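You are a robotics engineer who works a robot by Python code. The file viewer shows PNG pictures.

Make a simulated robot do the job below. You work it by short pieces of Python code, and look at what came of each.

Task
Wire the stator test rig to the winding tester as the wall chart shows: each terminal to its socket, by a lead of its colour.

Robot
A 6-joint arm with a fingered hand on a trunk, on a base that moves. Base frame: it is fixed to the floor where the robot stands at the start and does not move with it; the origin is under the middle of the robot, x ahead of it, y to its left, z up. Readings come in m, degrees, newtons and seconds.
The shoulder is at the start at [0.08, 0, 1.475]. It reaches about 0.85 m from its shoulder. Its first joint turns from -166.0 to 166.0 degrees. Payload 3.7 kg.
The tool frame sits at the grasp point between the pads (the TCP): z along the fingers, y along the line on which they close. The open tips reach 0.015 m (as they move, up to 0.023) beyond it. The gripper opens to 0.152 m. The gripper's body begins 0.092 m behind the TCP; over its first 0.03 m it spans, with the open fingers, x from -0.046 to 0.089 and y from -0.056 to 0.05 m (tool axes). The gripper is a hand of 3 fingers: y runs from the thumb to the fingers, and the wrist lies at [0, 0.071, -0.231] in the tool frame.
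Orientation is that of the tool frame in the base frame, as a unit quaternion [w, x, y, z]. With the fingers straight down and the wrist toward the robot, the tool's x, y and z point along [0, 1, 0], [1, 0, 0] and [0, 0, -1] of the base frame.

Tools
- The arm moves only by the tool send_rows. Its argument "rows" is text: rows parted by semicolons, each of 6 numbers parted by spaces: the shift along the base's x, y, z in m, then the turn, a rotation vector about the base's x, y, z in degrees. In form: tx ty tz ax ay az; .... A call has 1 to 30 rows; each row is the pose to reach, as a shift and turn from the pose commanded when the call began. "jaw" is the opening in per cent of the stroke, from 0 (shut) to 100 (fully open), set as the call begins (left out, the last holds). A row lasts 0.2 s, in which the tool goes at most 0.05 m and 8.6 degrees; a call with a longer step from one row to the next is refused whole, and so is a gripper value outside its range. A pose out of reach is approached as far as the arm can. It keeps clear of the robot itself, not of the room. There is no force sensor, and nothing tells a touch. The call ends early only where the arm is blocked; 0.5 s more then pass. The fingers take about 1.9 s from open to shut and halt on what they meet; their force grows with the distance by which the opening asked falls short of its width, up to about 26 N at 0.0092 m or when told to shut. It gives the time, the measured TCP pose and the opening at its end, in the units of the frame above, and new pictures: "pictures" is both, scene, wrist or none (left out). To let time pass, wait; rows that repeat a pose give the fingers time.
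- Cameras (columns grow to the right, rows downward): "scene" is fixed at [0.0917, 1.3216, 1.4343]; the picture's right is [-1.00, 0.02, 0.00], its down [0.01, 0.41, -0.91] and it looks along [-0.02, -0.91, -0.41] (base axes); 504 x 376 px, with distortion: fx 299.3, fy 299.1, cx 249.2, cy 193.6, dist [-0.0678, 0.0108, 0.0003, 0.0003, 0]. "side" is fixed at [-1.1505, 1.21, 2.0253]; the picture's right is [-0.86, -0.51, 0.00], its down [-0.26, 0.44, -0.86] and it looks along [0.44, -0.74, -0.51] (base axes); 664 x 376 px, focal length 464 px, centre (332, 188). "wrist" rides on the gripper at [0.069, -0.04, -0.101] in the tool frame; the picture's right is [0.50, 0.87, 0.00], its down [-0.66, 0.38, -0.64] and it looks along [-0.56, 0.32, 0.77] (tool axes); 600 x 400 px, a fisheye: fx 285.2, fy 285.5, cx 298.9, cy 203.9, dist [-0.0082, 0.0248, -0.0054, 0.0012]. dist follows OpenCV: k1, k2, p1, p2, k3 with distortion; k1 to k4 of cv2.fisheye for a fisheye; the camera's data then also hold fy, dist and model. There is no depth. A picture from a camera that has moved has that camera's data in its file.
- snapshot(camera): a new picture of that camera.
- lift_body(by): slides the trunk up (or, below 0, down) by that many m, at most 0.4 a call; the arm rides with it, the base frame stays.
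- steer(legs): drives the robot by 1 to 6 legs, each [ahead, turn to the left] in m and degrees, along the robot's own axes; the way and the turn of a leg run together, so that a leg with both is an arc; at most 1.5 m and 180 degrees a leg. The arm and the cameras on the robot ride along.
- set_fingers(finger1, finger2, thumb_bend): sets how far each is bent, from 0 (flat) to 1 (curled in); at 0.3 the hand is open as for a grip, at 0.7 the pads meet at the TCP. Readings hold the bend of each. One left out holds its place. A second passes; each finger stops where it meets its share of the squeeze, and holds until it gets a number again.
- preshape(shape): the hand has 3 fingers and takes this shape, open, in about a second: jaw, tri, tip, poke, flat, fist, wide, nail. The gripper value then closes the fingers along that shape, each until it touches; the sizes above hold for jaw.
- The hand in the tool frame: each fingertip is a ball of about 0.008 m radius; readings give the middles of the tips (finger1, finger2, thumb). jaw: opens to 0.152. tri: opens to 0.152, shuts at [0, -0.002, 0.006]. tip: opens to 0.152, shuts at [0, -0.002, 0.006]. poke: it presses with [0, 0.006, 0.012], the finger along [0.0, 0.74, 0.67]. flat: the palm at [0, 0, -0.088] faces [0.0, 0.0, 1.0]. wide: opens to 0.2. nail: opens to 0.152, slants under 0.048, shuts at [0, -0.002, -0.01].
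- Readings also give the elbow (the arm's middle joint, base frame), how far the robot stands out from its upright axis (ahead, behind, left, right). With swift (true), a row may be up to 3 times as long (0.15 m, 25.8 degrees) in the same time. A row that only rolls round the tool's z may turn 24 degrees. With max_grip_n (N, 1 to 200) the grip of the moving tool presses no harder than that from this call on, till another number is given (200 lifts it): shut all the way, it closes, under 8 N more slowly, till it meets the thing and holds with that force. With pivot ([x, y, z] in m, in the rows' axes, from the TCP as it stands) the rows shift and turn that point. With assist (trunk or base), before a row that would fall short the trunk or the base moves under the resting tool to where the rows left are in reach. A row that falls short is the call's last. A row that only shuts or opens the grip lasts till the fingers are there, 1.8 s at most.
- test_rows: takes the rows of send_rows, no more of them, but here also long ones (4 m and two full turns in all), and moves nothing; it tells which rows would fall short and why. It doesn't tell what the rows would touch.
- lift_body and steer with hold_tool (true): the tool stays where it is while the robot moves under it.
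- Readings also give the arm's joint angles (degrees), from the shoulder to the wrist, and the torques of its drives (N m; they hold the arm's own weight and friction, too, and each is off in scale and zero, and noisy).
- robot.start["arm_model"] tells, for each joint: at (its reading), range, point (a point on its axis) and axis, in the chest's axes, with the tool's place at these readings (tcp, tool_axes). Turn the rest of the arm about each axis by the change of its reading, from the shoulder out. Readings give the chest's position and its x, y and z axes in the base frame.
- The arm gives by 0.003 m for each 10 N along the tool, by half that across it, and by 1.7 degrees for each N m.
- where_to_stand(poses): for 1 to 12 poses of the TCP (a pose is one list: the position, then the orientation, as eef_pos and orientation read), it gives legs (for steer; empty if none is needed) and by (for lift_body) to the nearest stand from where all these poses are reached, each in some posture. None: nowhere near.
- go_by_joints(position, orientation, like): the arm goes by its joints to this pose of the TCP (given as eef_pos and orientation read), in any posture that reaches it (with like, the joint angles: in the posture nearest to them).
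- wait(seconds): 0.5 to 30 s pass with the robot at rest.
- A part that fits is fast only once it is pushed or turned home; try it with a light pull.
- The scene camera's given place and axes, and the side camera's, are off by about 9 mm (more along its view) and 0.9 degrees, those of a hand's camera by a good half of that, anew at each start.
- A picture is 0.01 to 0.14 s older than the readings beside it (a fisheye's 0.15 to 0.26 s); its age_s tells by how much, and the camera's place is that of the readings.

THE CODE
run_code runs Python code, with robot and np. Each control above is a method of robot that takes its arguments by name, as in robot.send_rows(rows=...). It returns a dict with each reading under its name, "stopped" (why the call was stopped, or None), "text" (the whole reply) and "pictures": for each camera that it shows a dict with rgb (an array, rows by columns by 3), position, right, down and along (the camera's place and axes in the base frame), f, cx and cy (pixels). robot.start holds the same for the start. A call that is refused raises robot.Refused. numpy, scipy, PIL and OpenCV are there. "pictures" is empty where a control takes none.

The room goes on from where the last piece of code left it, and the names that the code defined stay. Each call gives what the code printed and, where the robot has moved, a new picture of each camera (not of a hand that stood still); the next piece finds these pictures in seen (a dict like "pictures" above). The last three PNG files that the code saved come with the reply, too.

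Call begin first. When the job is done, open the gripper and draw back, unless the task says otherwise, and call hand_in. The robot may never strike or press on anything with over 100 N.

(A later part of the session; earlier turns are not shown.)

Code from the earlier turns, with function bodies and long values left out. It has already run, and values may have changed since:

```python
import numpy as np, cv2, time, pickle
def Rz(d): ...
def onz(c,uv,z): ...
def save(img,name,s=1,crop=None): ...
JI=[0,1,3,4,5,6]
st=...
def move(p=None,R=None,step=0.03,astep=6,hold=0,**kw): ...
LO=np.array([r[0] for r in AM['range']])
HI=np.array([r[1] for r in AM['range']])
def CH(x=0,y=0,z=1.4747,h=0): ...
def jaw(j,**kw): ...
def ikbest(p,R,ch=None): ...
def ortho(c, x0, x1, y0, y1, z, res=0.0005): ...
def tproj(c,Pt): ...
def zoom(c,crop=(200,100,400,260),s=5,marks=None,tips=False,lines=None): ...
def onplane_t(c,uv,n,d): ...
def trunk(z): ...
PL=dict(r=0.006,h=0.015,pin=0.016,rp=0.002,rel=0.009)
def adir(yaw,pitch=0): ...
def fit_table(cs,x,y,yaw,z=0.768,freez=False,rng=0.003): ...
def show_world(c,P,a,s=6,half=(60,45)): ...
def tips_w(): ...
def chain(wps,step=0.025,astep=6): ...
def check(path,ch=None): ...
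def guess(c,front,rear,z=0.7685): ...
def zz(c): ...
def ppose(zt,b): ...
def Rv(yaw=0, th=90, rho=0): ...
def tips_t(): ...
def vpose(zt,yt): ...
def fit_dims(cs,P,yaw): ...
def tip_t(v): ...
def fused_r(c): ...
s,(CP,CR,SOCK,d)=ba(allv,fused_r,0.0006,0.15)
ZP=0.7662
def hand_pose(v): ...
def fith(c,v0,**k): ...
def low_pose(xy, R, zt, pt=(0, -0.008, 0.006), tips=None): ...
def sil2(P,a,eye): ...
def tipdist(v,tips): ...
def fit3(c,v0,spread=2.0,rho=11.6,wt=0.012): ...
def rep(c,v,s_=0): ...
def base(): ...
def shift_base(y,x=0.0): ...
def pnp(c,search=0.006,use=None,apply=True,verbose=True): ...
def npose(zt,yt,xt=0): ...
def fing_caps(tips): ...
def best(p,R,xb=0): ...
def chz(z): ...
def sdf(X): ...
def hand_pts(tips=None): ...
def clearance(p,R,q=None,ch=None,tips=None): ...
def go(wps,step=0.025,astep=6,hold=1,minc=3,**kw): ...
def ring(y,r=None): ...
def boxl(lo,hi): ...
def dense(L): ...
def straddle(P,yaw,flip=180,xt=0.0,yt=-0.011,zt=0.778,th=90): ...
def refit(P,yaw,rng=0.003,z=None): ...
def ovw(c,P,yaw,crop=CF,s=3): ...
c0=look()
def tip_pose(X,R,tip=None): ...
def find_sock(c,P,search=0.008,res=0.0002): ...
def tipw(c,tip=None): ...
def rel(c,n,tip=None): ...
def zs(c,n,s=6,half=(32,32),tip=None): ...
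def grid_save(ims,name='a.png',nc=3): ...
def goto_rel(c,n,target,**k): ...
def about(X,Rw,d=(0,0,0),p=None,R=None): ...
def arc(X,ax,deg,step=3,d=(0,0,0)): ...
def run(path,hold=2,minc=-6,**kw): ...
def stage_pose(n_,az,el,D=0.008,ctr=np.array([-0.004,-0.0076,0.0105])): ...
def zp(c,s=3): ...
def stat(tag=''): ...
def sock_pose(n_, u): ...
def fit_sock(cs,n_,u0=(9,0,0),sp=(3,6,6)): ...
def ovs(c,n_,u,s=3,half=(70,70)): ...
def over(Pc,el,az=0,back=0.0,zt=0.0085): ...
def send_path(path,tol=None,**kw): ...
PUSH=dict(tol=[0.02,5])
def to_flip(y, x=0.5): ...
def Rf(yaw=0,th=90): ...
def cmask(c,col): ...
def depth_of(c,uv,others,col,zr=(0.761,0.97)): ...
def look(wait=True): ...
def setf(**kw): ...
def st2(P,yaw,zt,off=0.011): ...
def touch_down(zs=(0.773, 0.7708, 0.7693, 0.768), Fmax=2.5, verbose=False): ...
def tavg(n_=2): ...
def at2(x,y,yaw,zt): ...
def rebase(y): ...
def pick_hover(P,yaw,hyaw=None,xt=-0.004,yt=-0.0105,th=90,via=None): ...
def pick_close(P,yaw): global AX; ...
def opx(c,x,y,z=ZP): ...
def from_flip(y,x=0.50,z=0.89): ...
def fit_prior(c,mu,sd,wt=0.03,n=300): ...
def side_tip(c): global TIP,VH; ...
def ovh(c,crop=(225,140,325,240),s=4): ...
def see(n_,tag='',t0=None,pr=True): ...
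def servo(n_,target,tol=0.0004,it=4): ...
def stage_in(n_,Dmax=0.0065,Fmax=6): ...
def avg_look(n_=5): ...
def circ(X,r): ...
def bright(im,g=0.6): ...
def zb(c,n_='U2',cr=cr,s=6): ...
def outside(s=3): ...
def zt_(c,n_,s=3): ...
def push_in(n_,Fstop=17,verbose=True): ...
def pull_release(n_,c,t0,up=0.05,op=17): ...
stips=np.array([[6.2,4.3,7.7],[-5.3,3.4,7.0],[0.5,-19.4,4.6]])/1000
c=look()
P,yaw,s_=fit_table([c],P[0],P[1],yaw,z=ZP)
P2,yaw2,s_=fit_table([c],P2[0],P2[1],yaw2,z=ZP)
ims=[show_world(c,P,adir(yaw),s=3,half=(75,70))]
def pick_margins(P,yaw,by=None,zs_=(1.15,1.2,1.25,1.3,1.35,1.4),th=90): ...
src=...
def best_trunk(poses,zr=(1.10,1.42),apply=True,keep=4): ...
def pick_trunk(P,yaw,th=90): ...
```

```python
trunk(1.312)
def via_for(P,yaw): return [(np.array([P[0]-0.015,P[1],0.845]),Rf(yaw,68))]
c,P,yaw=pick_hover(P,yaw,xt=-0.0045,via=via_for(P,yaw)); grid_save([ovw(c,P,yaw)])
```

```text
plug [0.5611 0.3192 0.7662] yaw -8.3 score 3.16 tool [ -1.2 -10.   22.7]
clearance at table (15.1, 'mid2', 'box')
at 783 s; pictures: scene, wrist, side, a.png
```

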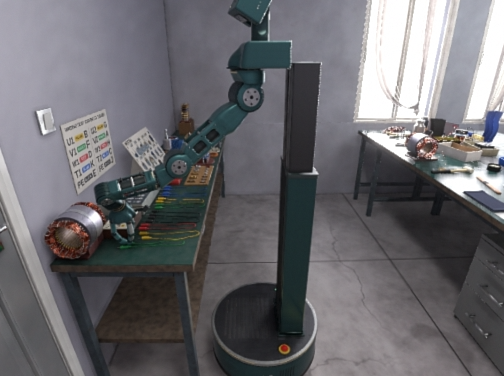

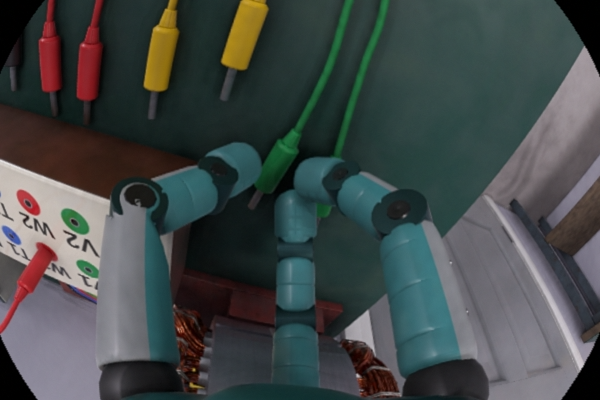

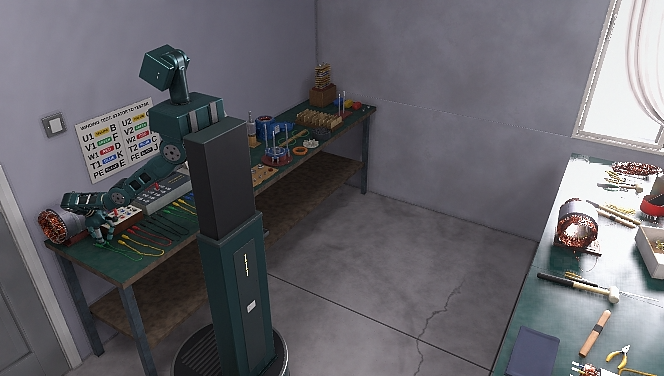

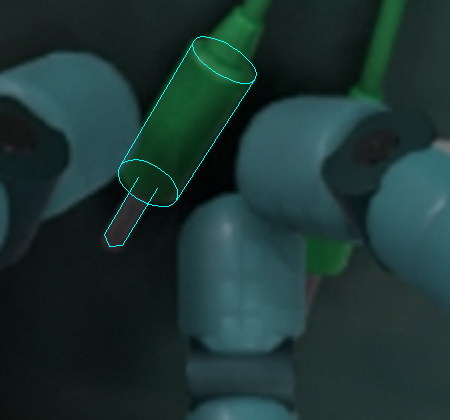

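```python
c,ims,held=pick_close(P,yaw); side_tip(c); ims.append(cv2.resize(ovh(c),(450,420))); grid_save(ims)
```

```text
down at 0.7693 [0.7702 0.7694 0.7693] [-1.4 -0.   3.8]
plug [0.5606 0.3184 0.7662] yaw -7.8 score 3.05 tool [ -3.9 -11.1   9.5]
[[6.0, 3.7, 6.8], [-6.5, 3.6, 7.0], [-0.3, -20.1, 6.8]]
[[6.0, 3.7, 6.8], [-6.4, 3.3, 7.1], [-0.7, -19.1, 5.1]]
HELD
VH [ -3.8  -8.1  10.5 -90.7   0.4] score 2.93 TIP [-36.1  -7.8  10.1] px [249.9 226.2]
at 792 s; pictures: scene, wrist, side, a.png
```

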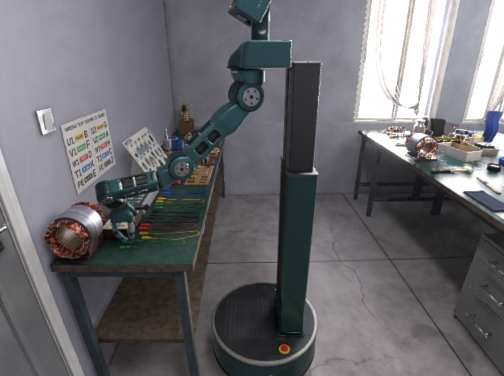

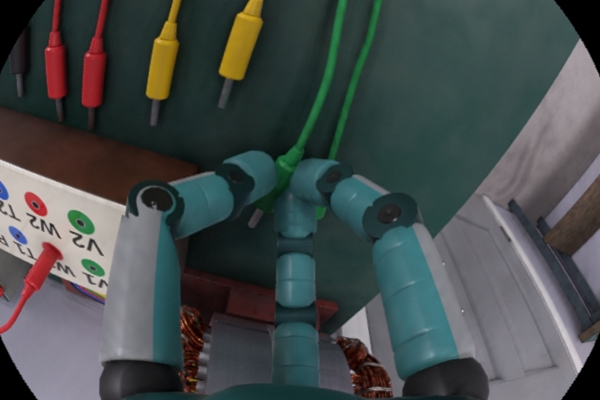

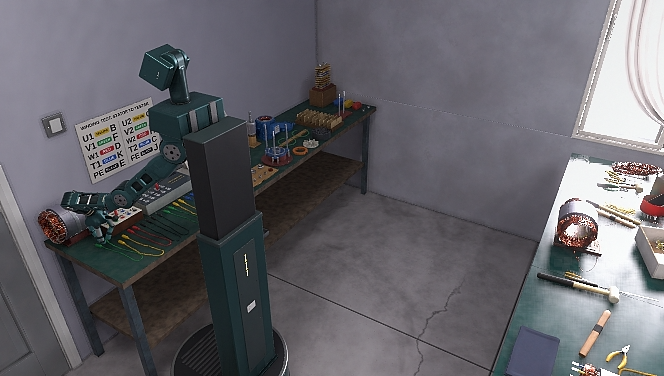

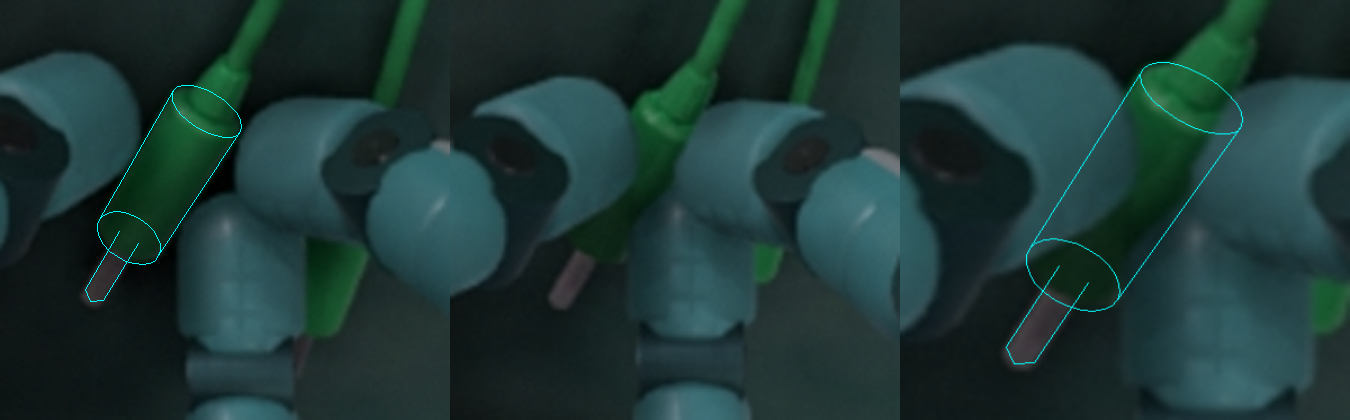

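```python
src='''
def roll_path(n_,az=-20,x=0.53,y=None,z=0.855):
    y=st.p[1] if y is None else y; Rs=Rv(az,2); ys=SOCK[n_][1]
    return [([min(st.p[0],x+0.01),st.p[1],0.81],Rf(0,78)),([x,y,z-0.015],Rv(0,50)@Rz(-185)),([x,y,z],Rv(0,22)@Rz(-170)),([x,y,z],Rv(0,22)@Rz(-110)),
            ([x+0.01,0.7*y+0.3*ys,z+0.005],Rv(0,15)@Rz(-50)),([x+0.025,0.4*y+0.6*ys,z+0.01],Rv(0,8)),(tip_pose(SOCK[n_]+[-0.012,0.003,0.010],Rs),Rs)]
def path_report(wps,step=0.015,astep=6):
    path=chain(wps,step,astep); o=[ikbest(p,R) for p,R in path]
    print('margins',[round(x[1]) for x in o][::3],'jump',check(path)[1],min(clearance(p,R,q[0]) for (p,R),q in zip(path,o)))
'''
open('/workdir/runs/start0/h40.py','w').write(src); exec(src)
n='V2'; W_=roll_path(n,y=0.30); path_report(W_)
go(W_,step=0.015,astep=6,minc=2)
c,F=see(n,'above'); print(tips_t()); side_tip(c); grid_save([ovh(c)]); save(outside(),'b.png')
```

```text
margins [9, 12, 22, 30, 35, 34, 32, 32, 35, 37, 38, 39, 43, 49, 56, 59] jump 18 (25.1, 'mid1', 'box')
above [-10.7   4.   10.3] dev [1.4 1.1 0.3] F [0. 0. 0.] 
[[6.0, 3.7, 6.8], [-6.4, 3.3, 7.1], [0.1, -19.0, 6.1]]
VH [ -3.1  -7.9  11.9 -89.8  -0.7] score 2.66 TIP [-36.1  -8.1  12.8] px [250.  222.6]
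at 803 s; pictures: scene, wrist, side, a.png, b.png
```

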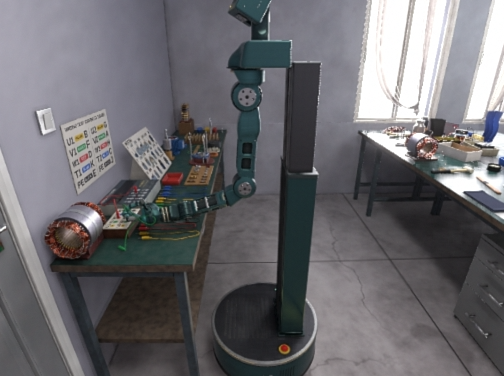

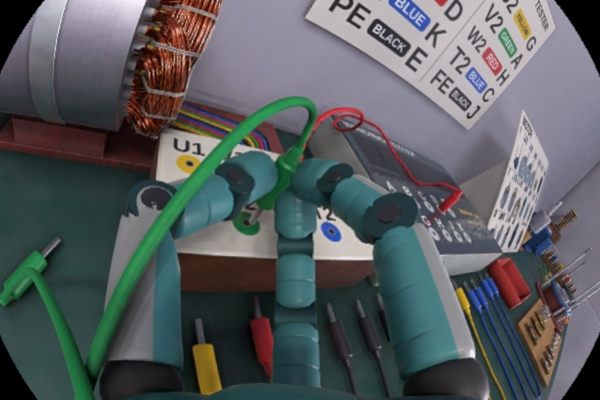

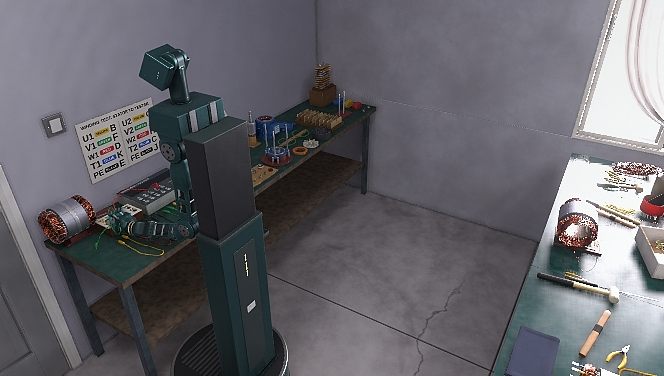

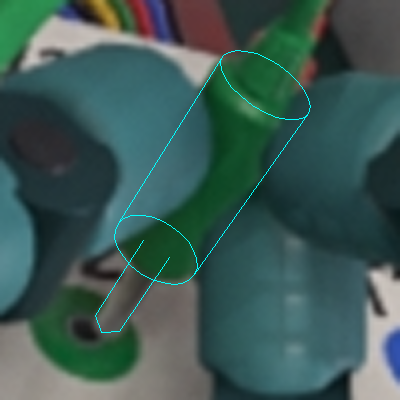

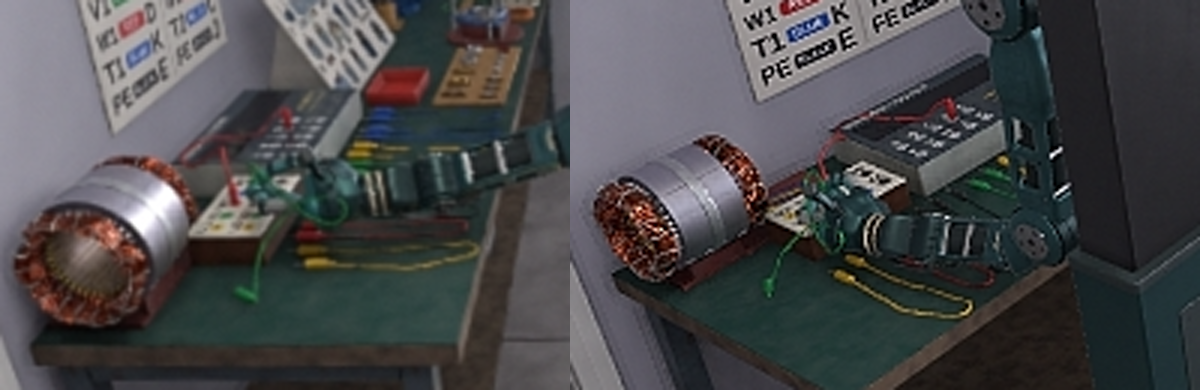

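```python
TIP=onplane_t(c,tproj(c,tip_t(VH)),[1,0,0],VH[0]/1000-PL['h']-PL['pin'])[0]; print(TIP*1000)
goto_rel(c,n,np.array([-0.012,0.003,0.003])); t0=tavg(2)[0]; c,F=see(n,'0',t0); ims=[bright(zoom(c,(235,185,285,235),5))]
for k in range(6):
    move(st.p+[0,0,-0.0012],hold=1,**PUSH); c,F=see(n,str(k),t0); ims.append(bright(zoom(c,(235,185,285,235),5)))
    if F[2]>2.5: break
print(tips_t()); grid_save(ims,nc=4)
```

```text
[-35.348   -8.3573  12.0325]
0 [-11.7   1.9   2.7] dev [ 1.7 -0.  -0.1] F [ 0.7  1.  -0.3] 
0 [-11.8   1.8   1.8] dev [ 1.5 -0.1  0.2] F [ 1.4  1.6 -0.8] 
1 [-11.6   2.    1.2] dev [1.8 0.1 0.9] F [1.3 1.  1.5] 
2 [-11.8   1.9  -1. ] dev [ 1.6  0.  -0.1] F [ 1.   1.4 -0.7] 
3 [-11.8   2.   -2. ] dev [1.5 0.1 0.1] F [ 1.3  0.7 -0.5] 
4 [-12.    2.   -3.8] dev [ 1.4  0.1 -0.5] F [ 2.7  1.1 -1. ] 
5 [-11.9   2.   -4.8] dev [ 1.5  0.1 -0.3] F [-0.4  0.1  0.1] 
[[5.3, 3.3, 9.1], [-6.2, 3.5, 8.8], [-0.4, -6.1, 7.1]]
at 813 s; pictures: scene, wrist, side, a.png
```

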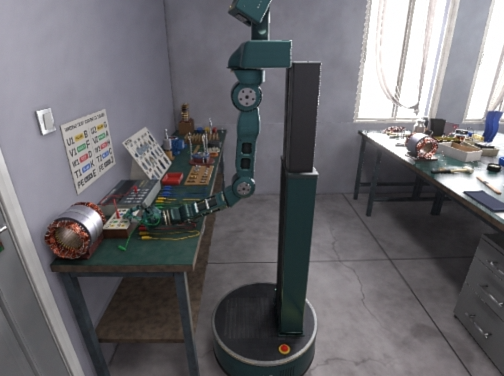

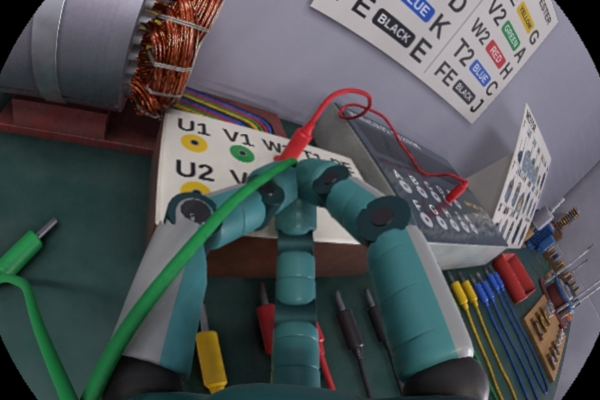

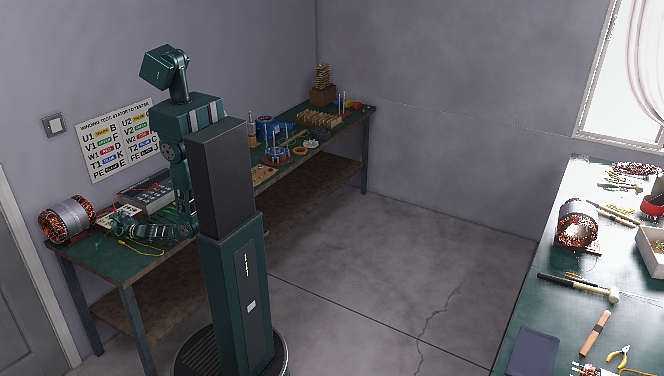

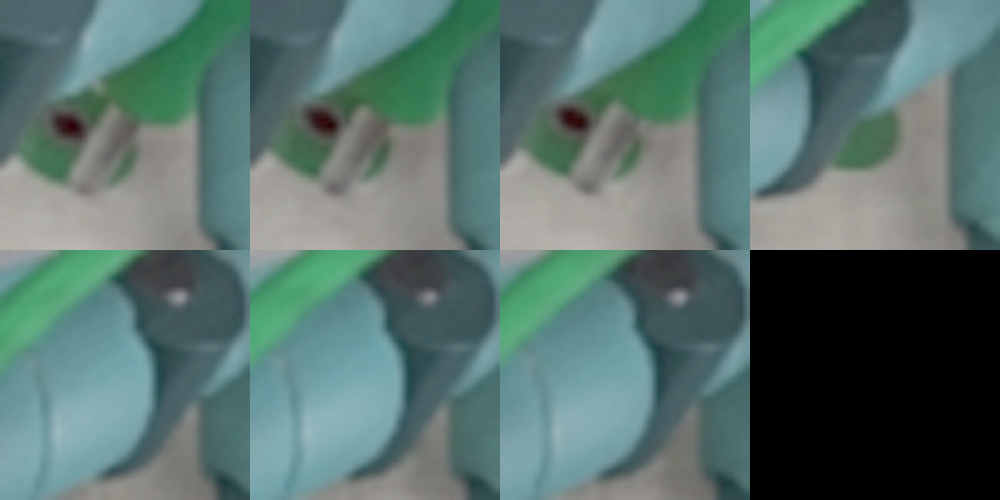

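```python
move(st.p-st.R[:,2]*0.012+[0,0,0.012],step=0.006,hold=1); c=look(); pnp(c); ims=[c['rgb']]
setf(finger1=0.6,finger2=0.66,thumb_bend=0.58); c=look(); pnp(c); ims.append(c['rgb']); save(np.hstack(ims),'a.png'); save(outside(),'b.png')
```

```text
pnp n=8 med 0.07 px max 0.2; true-cmd [ 1.6 -0.6 -0.1] [-0.11  0.08  0.14]
pnp n=4 med 0.05 px max 0.1; true-cmd [ 1.9 -0.3  0. ] [-0.07  0.13  0.04]
at 819 s; pictures: scene, wrist, side, a.png, b.png
```

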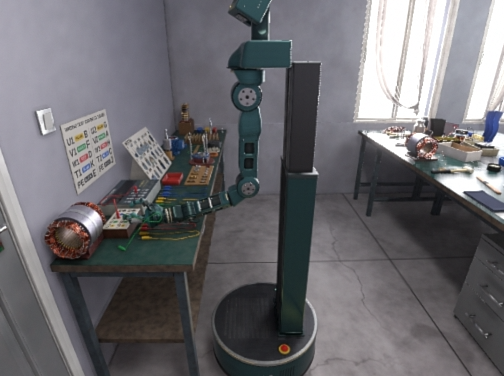

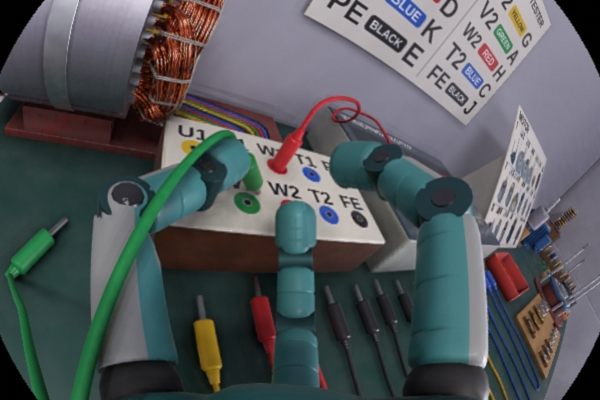

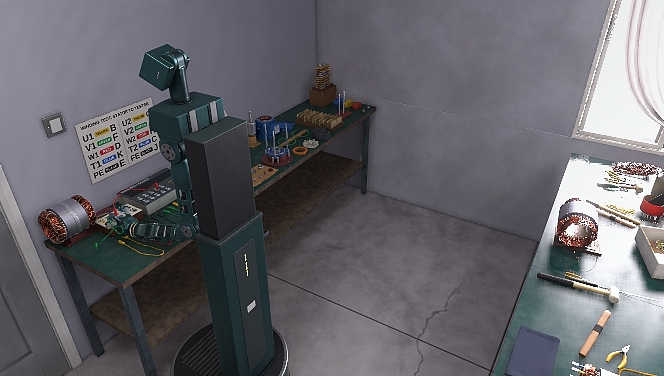

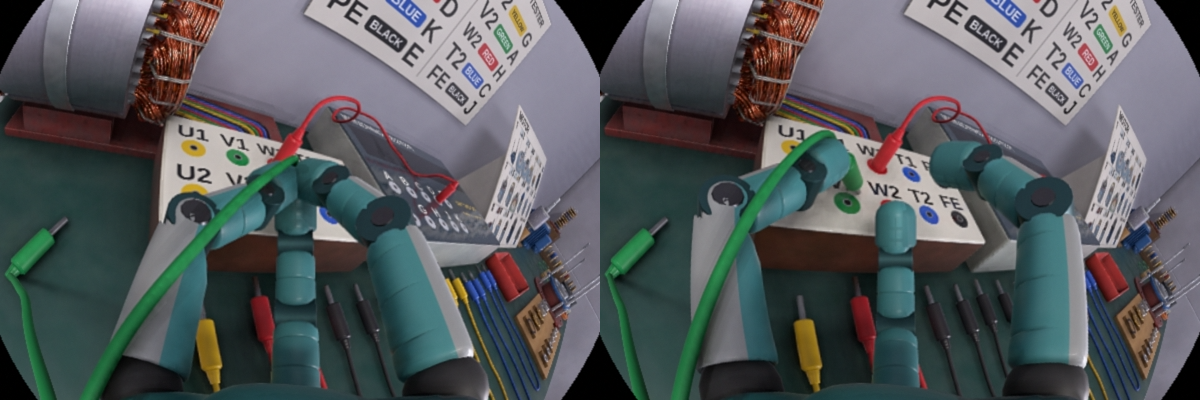

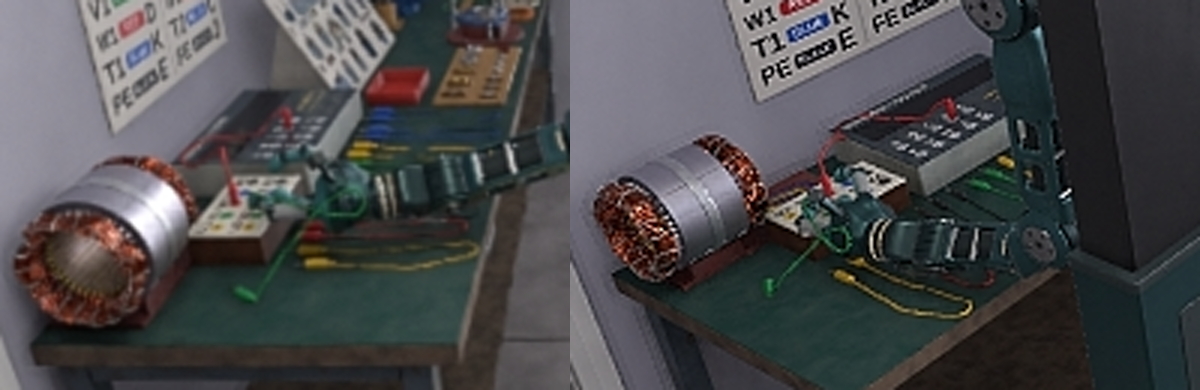

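```python
c=avg_look(3); pnp(c); save(bright(zoom(c,(180,110,330,230),6),0.8),'a.png'); print(st.p,tips_w())
print(onz(c,[[256,192]],0.81))
```

```text
pnp n=4 med 0.05 px max 0.2; true-cmd [ 1.9 -0.3  0. ] [-0.07  0.13  0.04]
[0.5615 0.2263 0.8539] [[0.5651 0.2088 0.8761]
 [0.5664 0.2157 0.8383]
 [0.5796 0.2546 0.8521]]
[[0.6101 0.2155 0.81  ]]
at 820 s; pictures: scene, wrist, side, a.png
```

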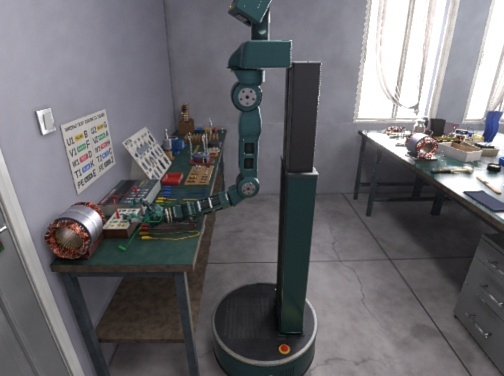

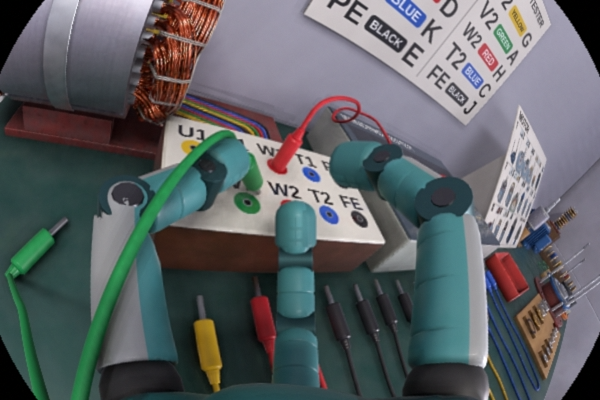

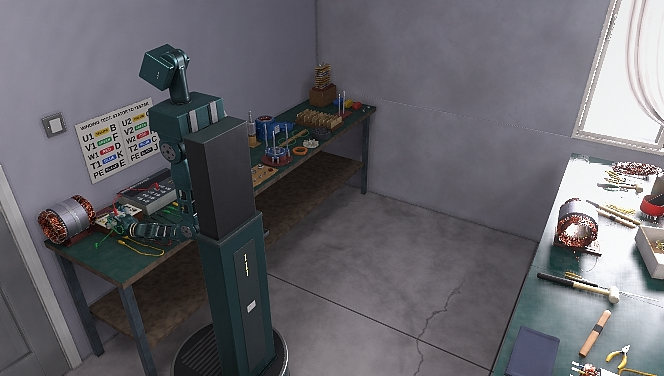

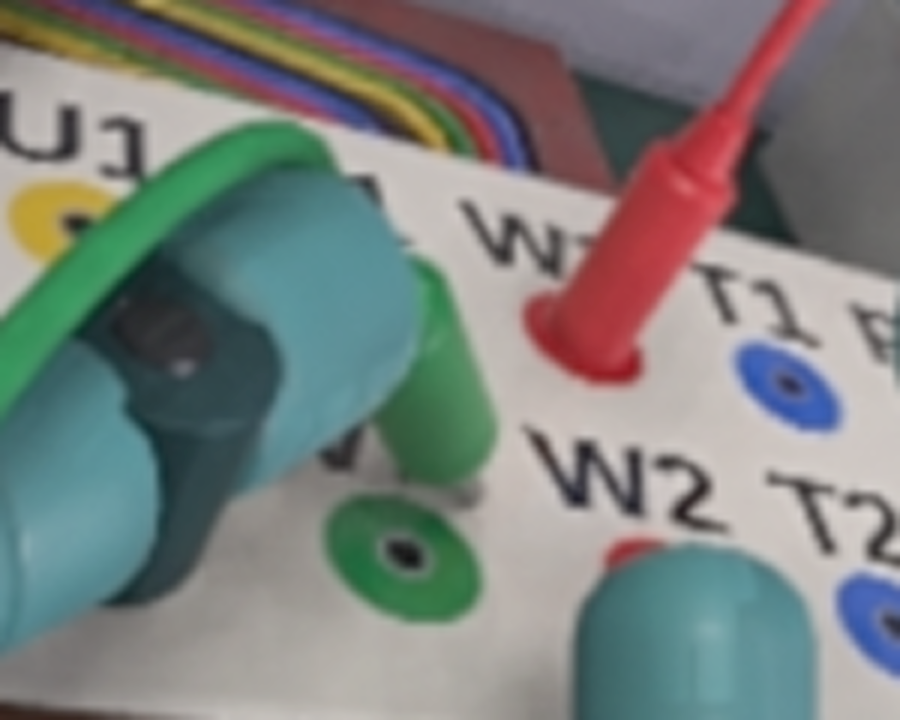

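```python
move(st.p+[-0.012,0.0,-0.012],step=0.004,hold=1); c=look(); ims=[c['rgb']]
move(st.p+[-0.025,-0.018,-0.004],step=0.005,hold=1); c=look(); ims.append(c['rgb']); print(clearance(st.p,st.R))
save(np.hstack(ims),'a.png'); save(outside(),'b.png')
```

```text
(27.2, 'kn1', 'table')
at 824 s; pictures: scene, wrist, side, a.png, b.png
```

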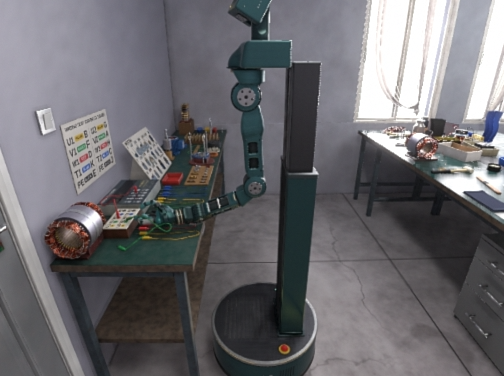

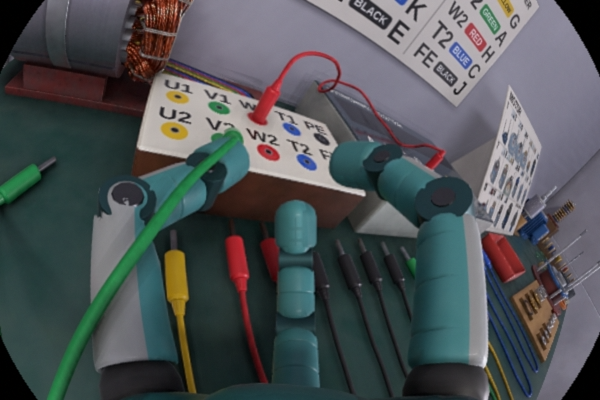

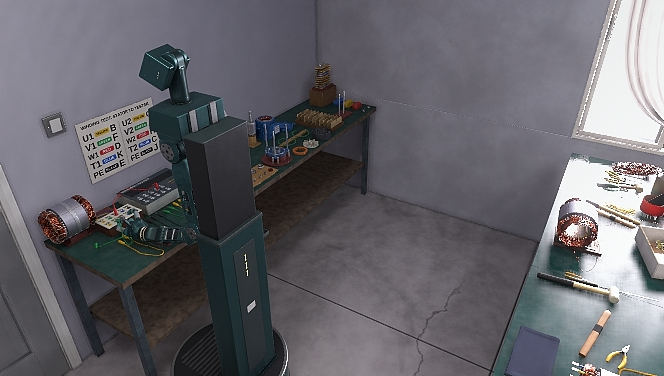

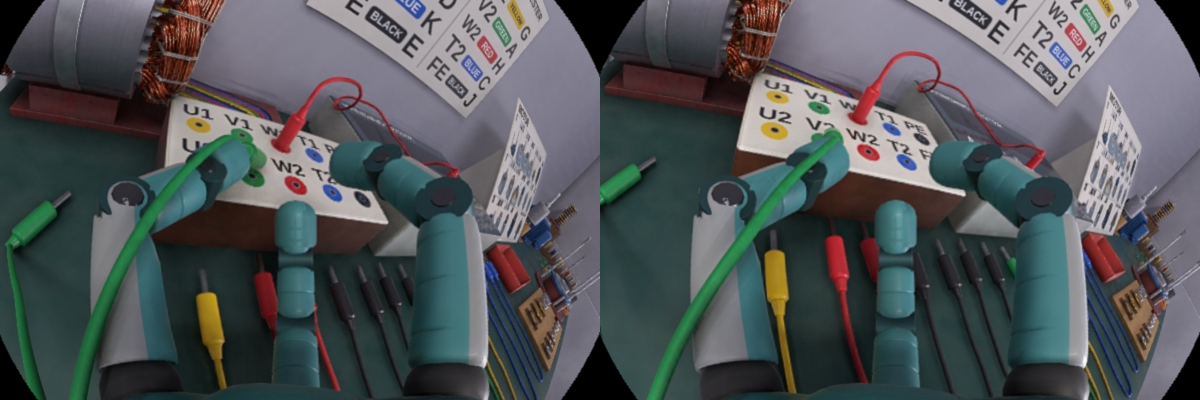

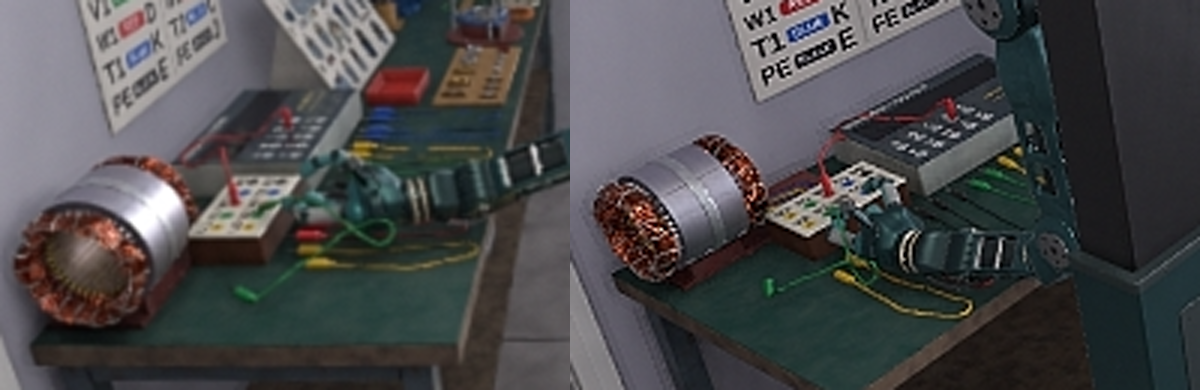

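```python
print(st.p)
go([(st.p+[-0.005,0.0,0.015],None),(st.p+[-0.015,0.045,0.018],Rv(-8,6)),(st.p+[-0.01,0.085,0.010],Rv(0,12))],step=0.006,astep=3); c=look(); ims=[c['rgb']]; a1=outside()
print(st.p,clearance(st.p,st.R)); save(a1,'b.png')
```

```text
[0.5245 0.2083 0.8379]
[0.5145 0.2933 0.8479] (45.5, 'kn1', 'table')
at 829 s; pictures: scene, wrist, side, b.png
```

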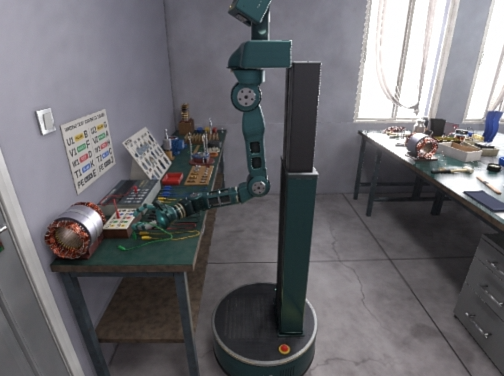

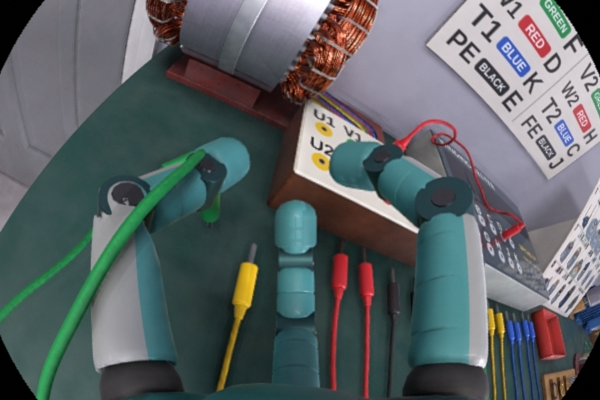

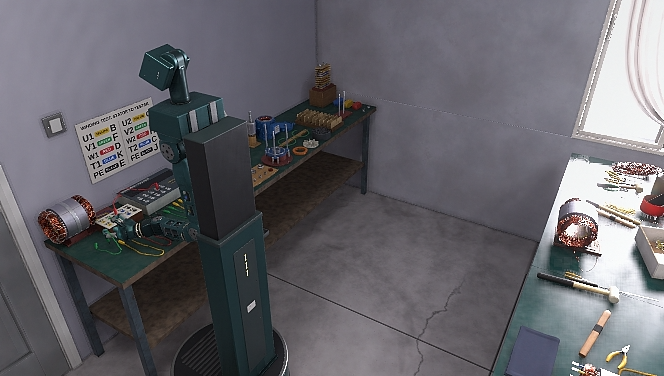

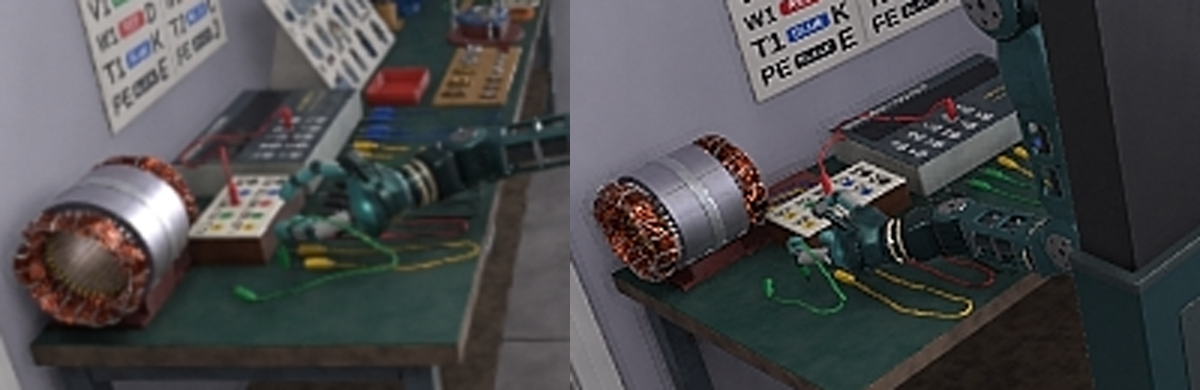

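```python
go([([0.512,0.297,0.815],Rv(0,25)),([0.485,0.30,0.795],Rv(0,40))],step=0.005,astep=3); c=look(); ims=[c['rgb']]; a1=outside()
go([([0.47,0.29,0.792],Rv(0,65))],step=0.005,astep=3); c=look(); ims.append(c['rgb'])
save(np.hstack(ims),'a.png'); save(np.vstack([a1,outside()]),'b.png')
```

```text
at 836 s; pictures: scene, wrist, side, a.png, b.png
```

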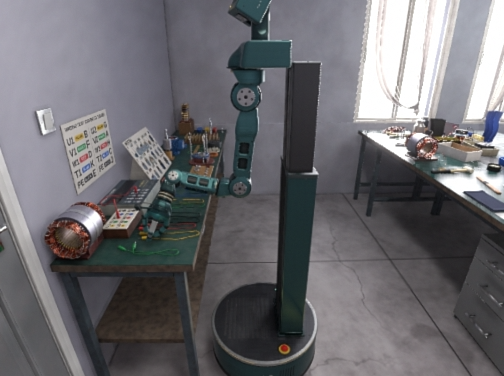

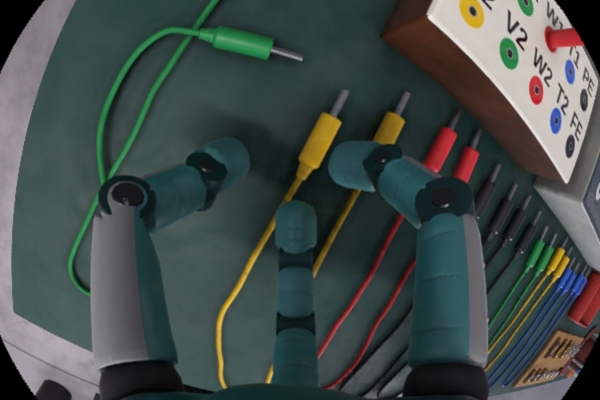

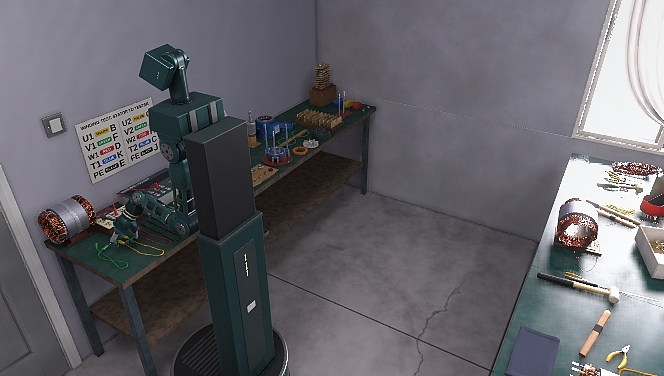

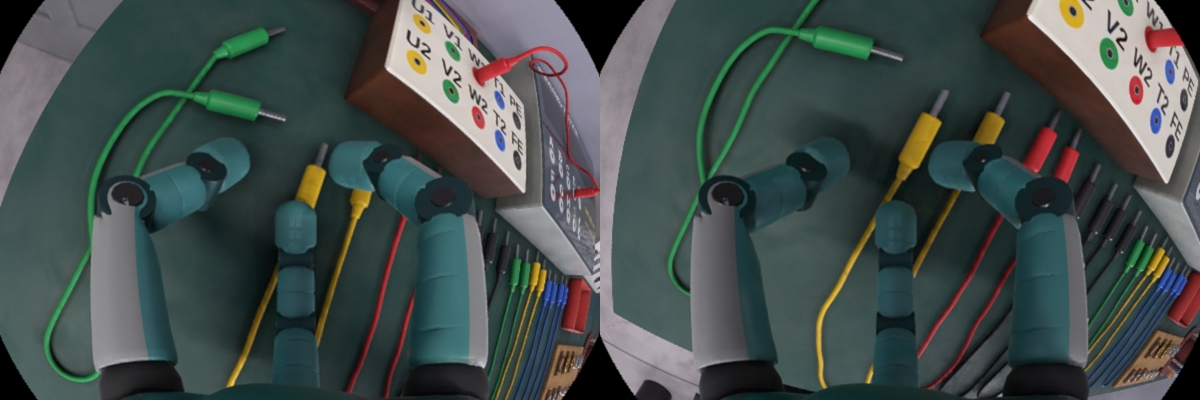

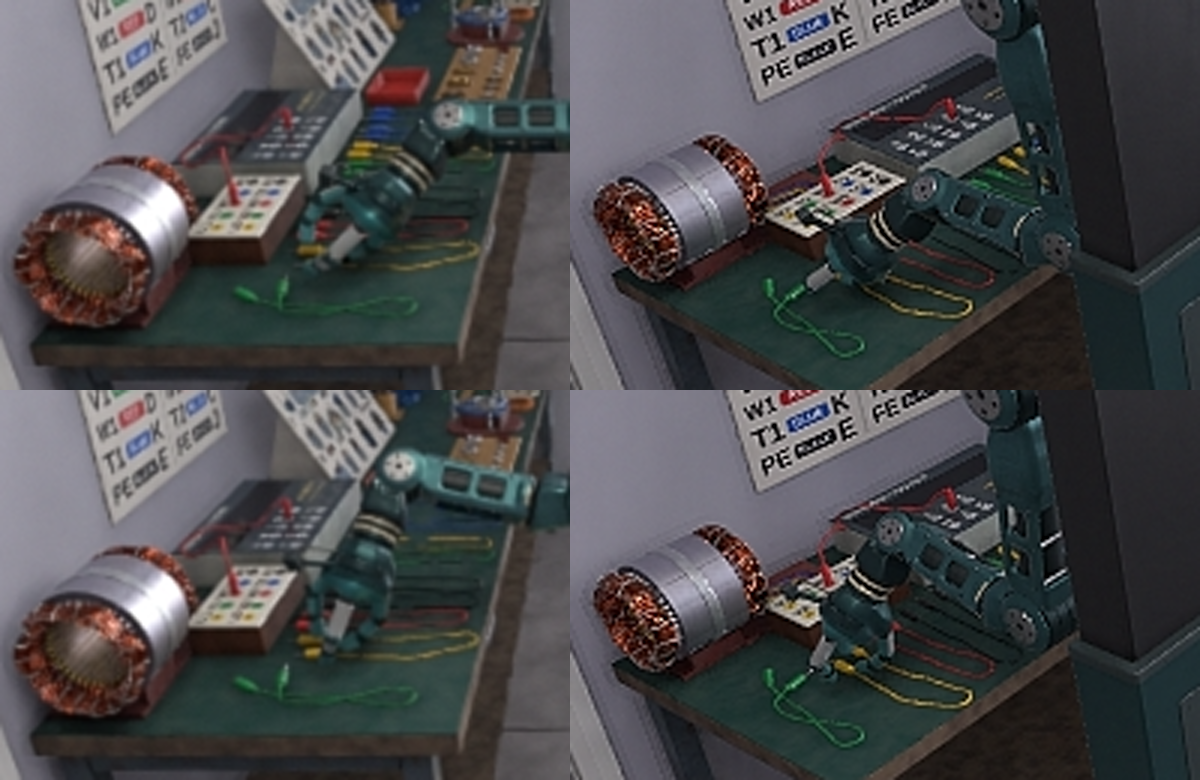

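```python
move([0.48,0.31,0.85],step=0.02,hold=1); c=look(); pnp(c)
P,yaw=guess(c0 if False else seen['wrist'] if False else c,(0,0),(1,1)) if False else (None,None)
save(c['rgb'],'a.png')
o=ortho(c,0.44,0.62,0.26,0.44,ZP,0.0003); save(o,'b.png')
def edge_pose(y,zp_,top=0.81,yp=-0.008,el=45,xe=0.573):
    R=Rv(0,el)@Rz(-90); return np.array([xe,y,top])-R@np.array([-0.004,yp,zp_+0.006]),R
for y in (0.26,0.2,0.13,0.0):
    p,R=edge_pose(y,0.006,top=0.81 if y>0.09 else 0.82); q,m=ikbest(p,R); print(y,round(m),q.round(),clearance(p,R,q,tips=stips))
```

```text
pnp n=17 med 0.04 px max 0.1; true-cmd [ 1.7  0.3 -0.2] [ 0.29 -0.11  0.26]
0.26 12 [  -8.   14.    0.   94.   -1. -103.    7.] (22.9, 'dj0', 'box')
0.2 12 [   2.   13.    0.   95.    0. -103.   -2.] (22.9, 'dj0', 'box')
0.13 12 [  12.   15.    0.   93.    1. -103.  -12.] (22.9, 'dj0', 'box')
0.0 14 [  29.   23.    0.   82.    3. -101.  -29.] (22.9, 'dj0', 'tester')
at 837 s; pictures: scene, wrist, side, a.png, b.png
```

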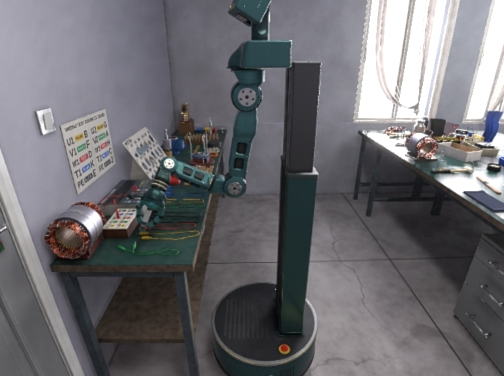

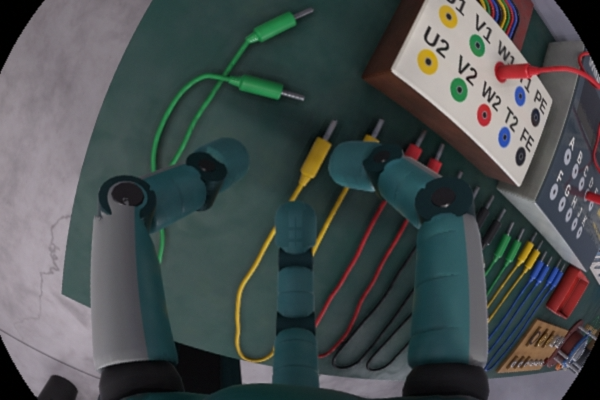

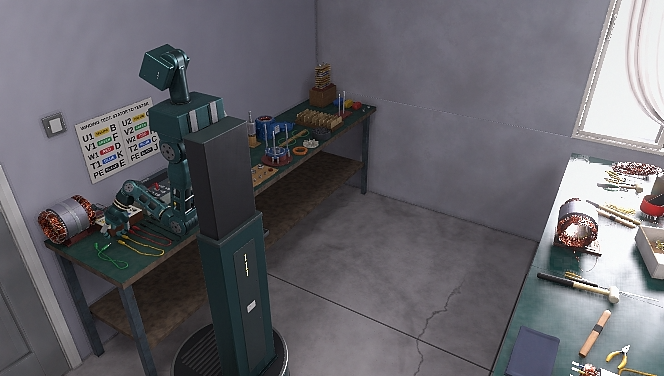

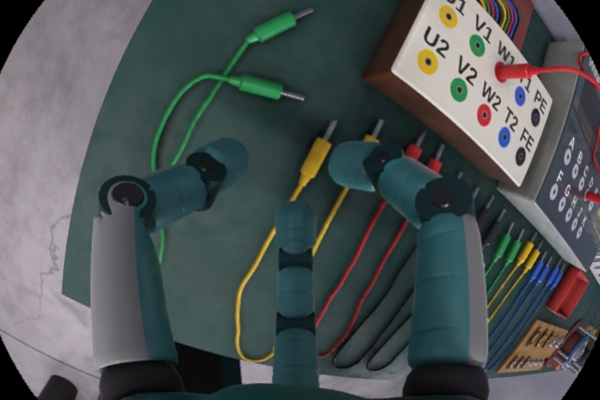

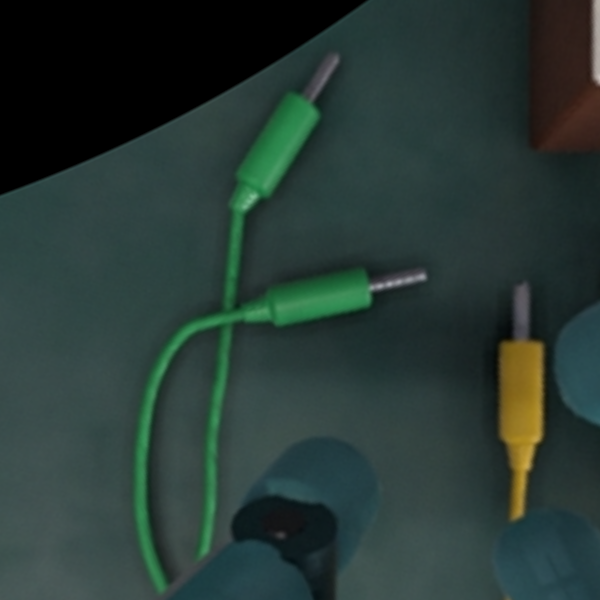

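```python
Pa,ya,s_=fit_table([c],0.5309,0.344,-79.6,z=ZP); Pb,yb,s2=fit_table([c],0.5762,0.3566,-32,z=ZP); print(Pa,ya,s_,Pb,yb,s2)
pick_margins(Pa,ya,zs_=(1.2,1.25,1.3,1.35)); print(); pick_margins(Pb,yb,zs_=(1.2,1.25,1.3,1.35))
print('base 0.30'); pick_margins(Pa,ya,by=0.30,zs_=(1.25,1.3,1.35)); print(); pick_margins(Pb,yb,by=0.30,zs_=(1.25,1.3,1.35))
```

```text
[0.531  0.3443 0.7662] -78.25095822911251 3.269292883218343 [0.5764 0.3569 0.7662] -32.83592348715552 3.1467860494836186
1.2 [(-31, [-16.0, 50.0, 56.0, 4.0, -146.0, 7.0], (45.4, 'mid1', 'box')), (-23, [-16.0, 49.0, 49.0, 4.0, -138.0, 6.0], (20.5, 'dj1', 'table'))]
1.25 [(-20, [-16.0, 49.0, 46.0, 4.0, -135.0, 6.0], (45.4, 'mid1', 'box')), (-10, [-16.0, 51.0, 33.0, 3.0, -125.0, 5.0], (20.5, 'dj1', 'table'))]
1.3 [(-6, [-16.0, 53.0, 28.0, 3.0, -121.0, 5.0], (45.4, 'mid1', 'box')), (-99, None, None)]
1.35 [(-99, None, None), (-99, None, None)]

1.2 [(-12, [-22.0, 58.0, 38.0, -28.0, -127.0, -47.0], (-0.2, 'kn1', 'stator')), (-1, [-22.0, 61.0, 24.0, -25.0, -116.0, -40.0], (3.7, 'prox1', 'stator'))]
1.25 [(-99, None, None), (-99, None, None)]
1.3 [(-99, None, None), (-99, None, None)]
1.35 [(-99, None, None), (-99, None, None)]
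base 0.30
1.25 [(-24, [-7.0, 46.0, 53.0, -5.0, -139.0, -7.0], (45.4, 'mid1', 'box')), (-14, [-7.0, 47.0, 43.0, -4.0, -129.0, -6.0], (20.5, 'dj1', 'table'))]
1.3 [(-12, [-7.0, 47.0, 40.0, -4.0, -127.0, -6.0], (45.4, 'mid1', 'box')), (-99, None, None)]
1.35 [(-99, None, None), (-99, None, None)]

1.25 [(-5, [-13.0, 51.0, 42.0, -31.0, -120.0, -53.0], (-0.2, 'kn1', 'stator')), (6, [-13.0, 55.0, 25.0, -28.0, -109.0, -46.0], (3.7, 'prox1', 'stator'))]
1.3 [(-99, None, None), (-99, None, None)]
1.35 [(-99, None, None), (-99, None, None)]
at 837 s; pictures: none, as the robot has not moved
```

```python
p,R=straddle(Pa,ya+180,xt=0,yt=-0.0105,zt=0.808); print(ikbest(p,R)[1],ikbest(p-[0,0,0.042],R)[1])
c,P,yaw=pick_hover(Pa,ya,hyaw=ya+180,xt=0.0,via=[([0.51,0.33,0.85],Rv(-40,80))])
c,ims,held=pick_close(P,yaw); grid_save(ims)
if held:
    ctr=np.array([AX,-0.008,0.010]); R=Rv(3,90)
    go([(np.array([0.513,0.326,0.778])-R@ctr,R)],step=0.008,astep=5)
    move(st.p-[0,0,0.0095],step=0.003,hold=2); print(tips_w()); setf(thumb_bend=0.59); move(st.p+[0,0.002,0.03],step=0.008,hold=1); c=look()
```

```text
-2.9239723914503486 -2.319016585015362
Traceback (most recent call last):
  File "code138", line 2, in <module>
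    c,P,yaw=pick_hover(Pa,ya,hyaw=ya+180,xt=0.0,via=[([0.51,0.33,0.85],Rv(-40,80))])
            ~~~~~~~~~~^^^^^^^^^^^^^^^^^^^^^^^^^^^^^^^^^^^^^^^^^^^^^^^^^^^^^^^^^^^^^^
RuntimeError: path margin -6 jump 353
at 839 s; pictures: scene, wrist, side
```

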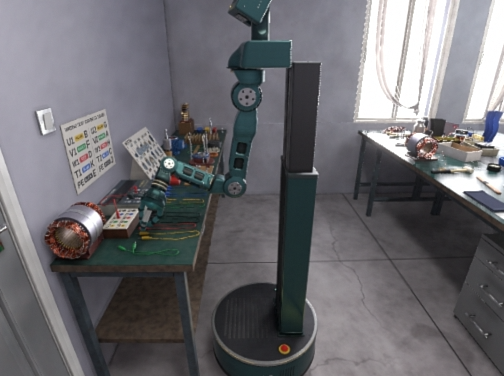

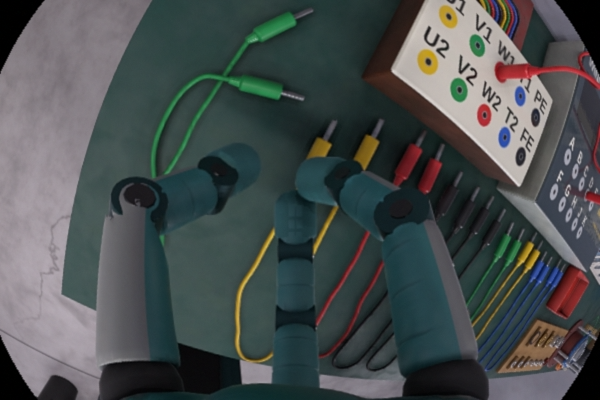

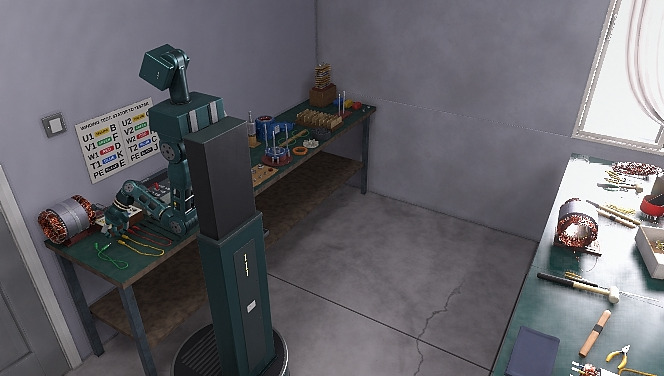

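```python
for h in (-55,-60,-65):
    p,R=straddle(Pa,h+180,xt=0,yt=-0.0105,zt=0.808); print(h,ikbest(p,R),ikbest(p-[0,0,0.042],R)[1])
c,P,yaw=pick_hover(Pa,ya,hyaw=-60+180,xt=0.0,yt=-0.0125,via=[([0.51,0.33,0.85],Rv(-35,80))])
c,ims,held=pick_close(P,yaw); grid_save(ims)
if held:
    ctr=np.array([AX,-0.008,0.010]); R=Rv(3,90)
    go([(np.array([0.513,0.326,0.778])-R@ctr,R)],step=0.008,astep=5)
    move(st.p-[0,0,0.0095],step=0.003,hold=2); print(tips_w()); setf(thumb_bend=0.59); move(st.p+[0,0.002,0.03],step=0.008,hold=1); c=look()
```

```text
-55 (array([-12.4259,  16.254 ,   0.    ,  92.2488,  15.4002, -71.4592, 156.9473]), 15.052660338007627) 17.661108511716634
-60 (array([-13.4103,  15.8483,   0.    ,  92.855 ,  11.5613, -70.3308, 162.8336]), 9.166361136669252) 11.157684973306118
-65 (array([-14.4324,  15.5615,   0.    ,  93.2813,   7.5568, -69.5207, 168.8445]), 3.1554714197690714) 4.473577782984478
plug [0.5285 0.3446 0.7662] yaw -77.4 score 2.73 tool [-2.3 -9.6 23.1]
clearance at table (21.6, 'dj2', 'table')
down at 0.768 [0.7701 0.7694 0.7698] [-0.7 -0.6  4.8]
plug [0.5298 0.3437 0.7662] yaw -77.7 score 2.86 tool [  1.  -12.   10.1]
[[6.0, 2.7, 6.4], [-5.8, 3.1, 5.8], [-0.7, -19.9, 5.4]]
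[[6.1, 3.1, 6.7], [-5.8, 3.1, 5.8], [0.1, -17.5, 5.2]]
HELD
[[0.5195 0.315  0.771 ]
 [0.5074 0.3143 0.771 ]
 [0.5121 0.3245 0.7713]]
at 863 s; pictures: scene, wrist, side, a.png
```

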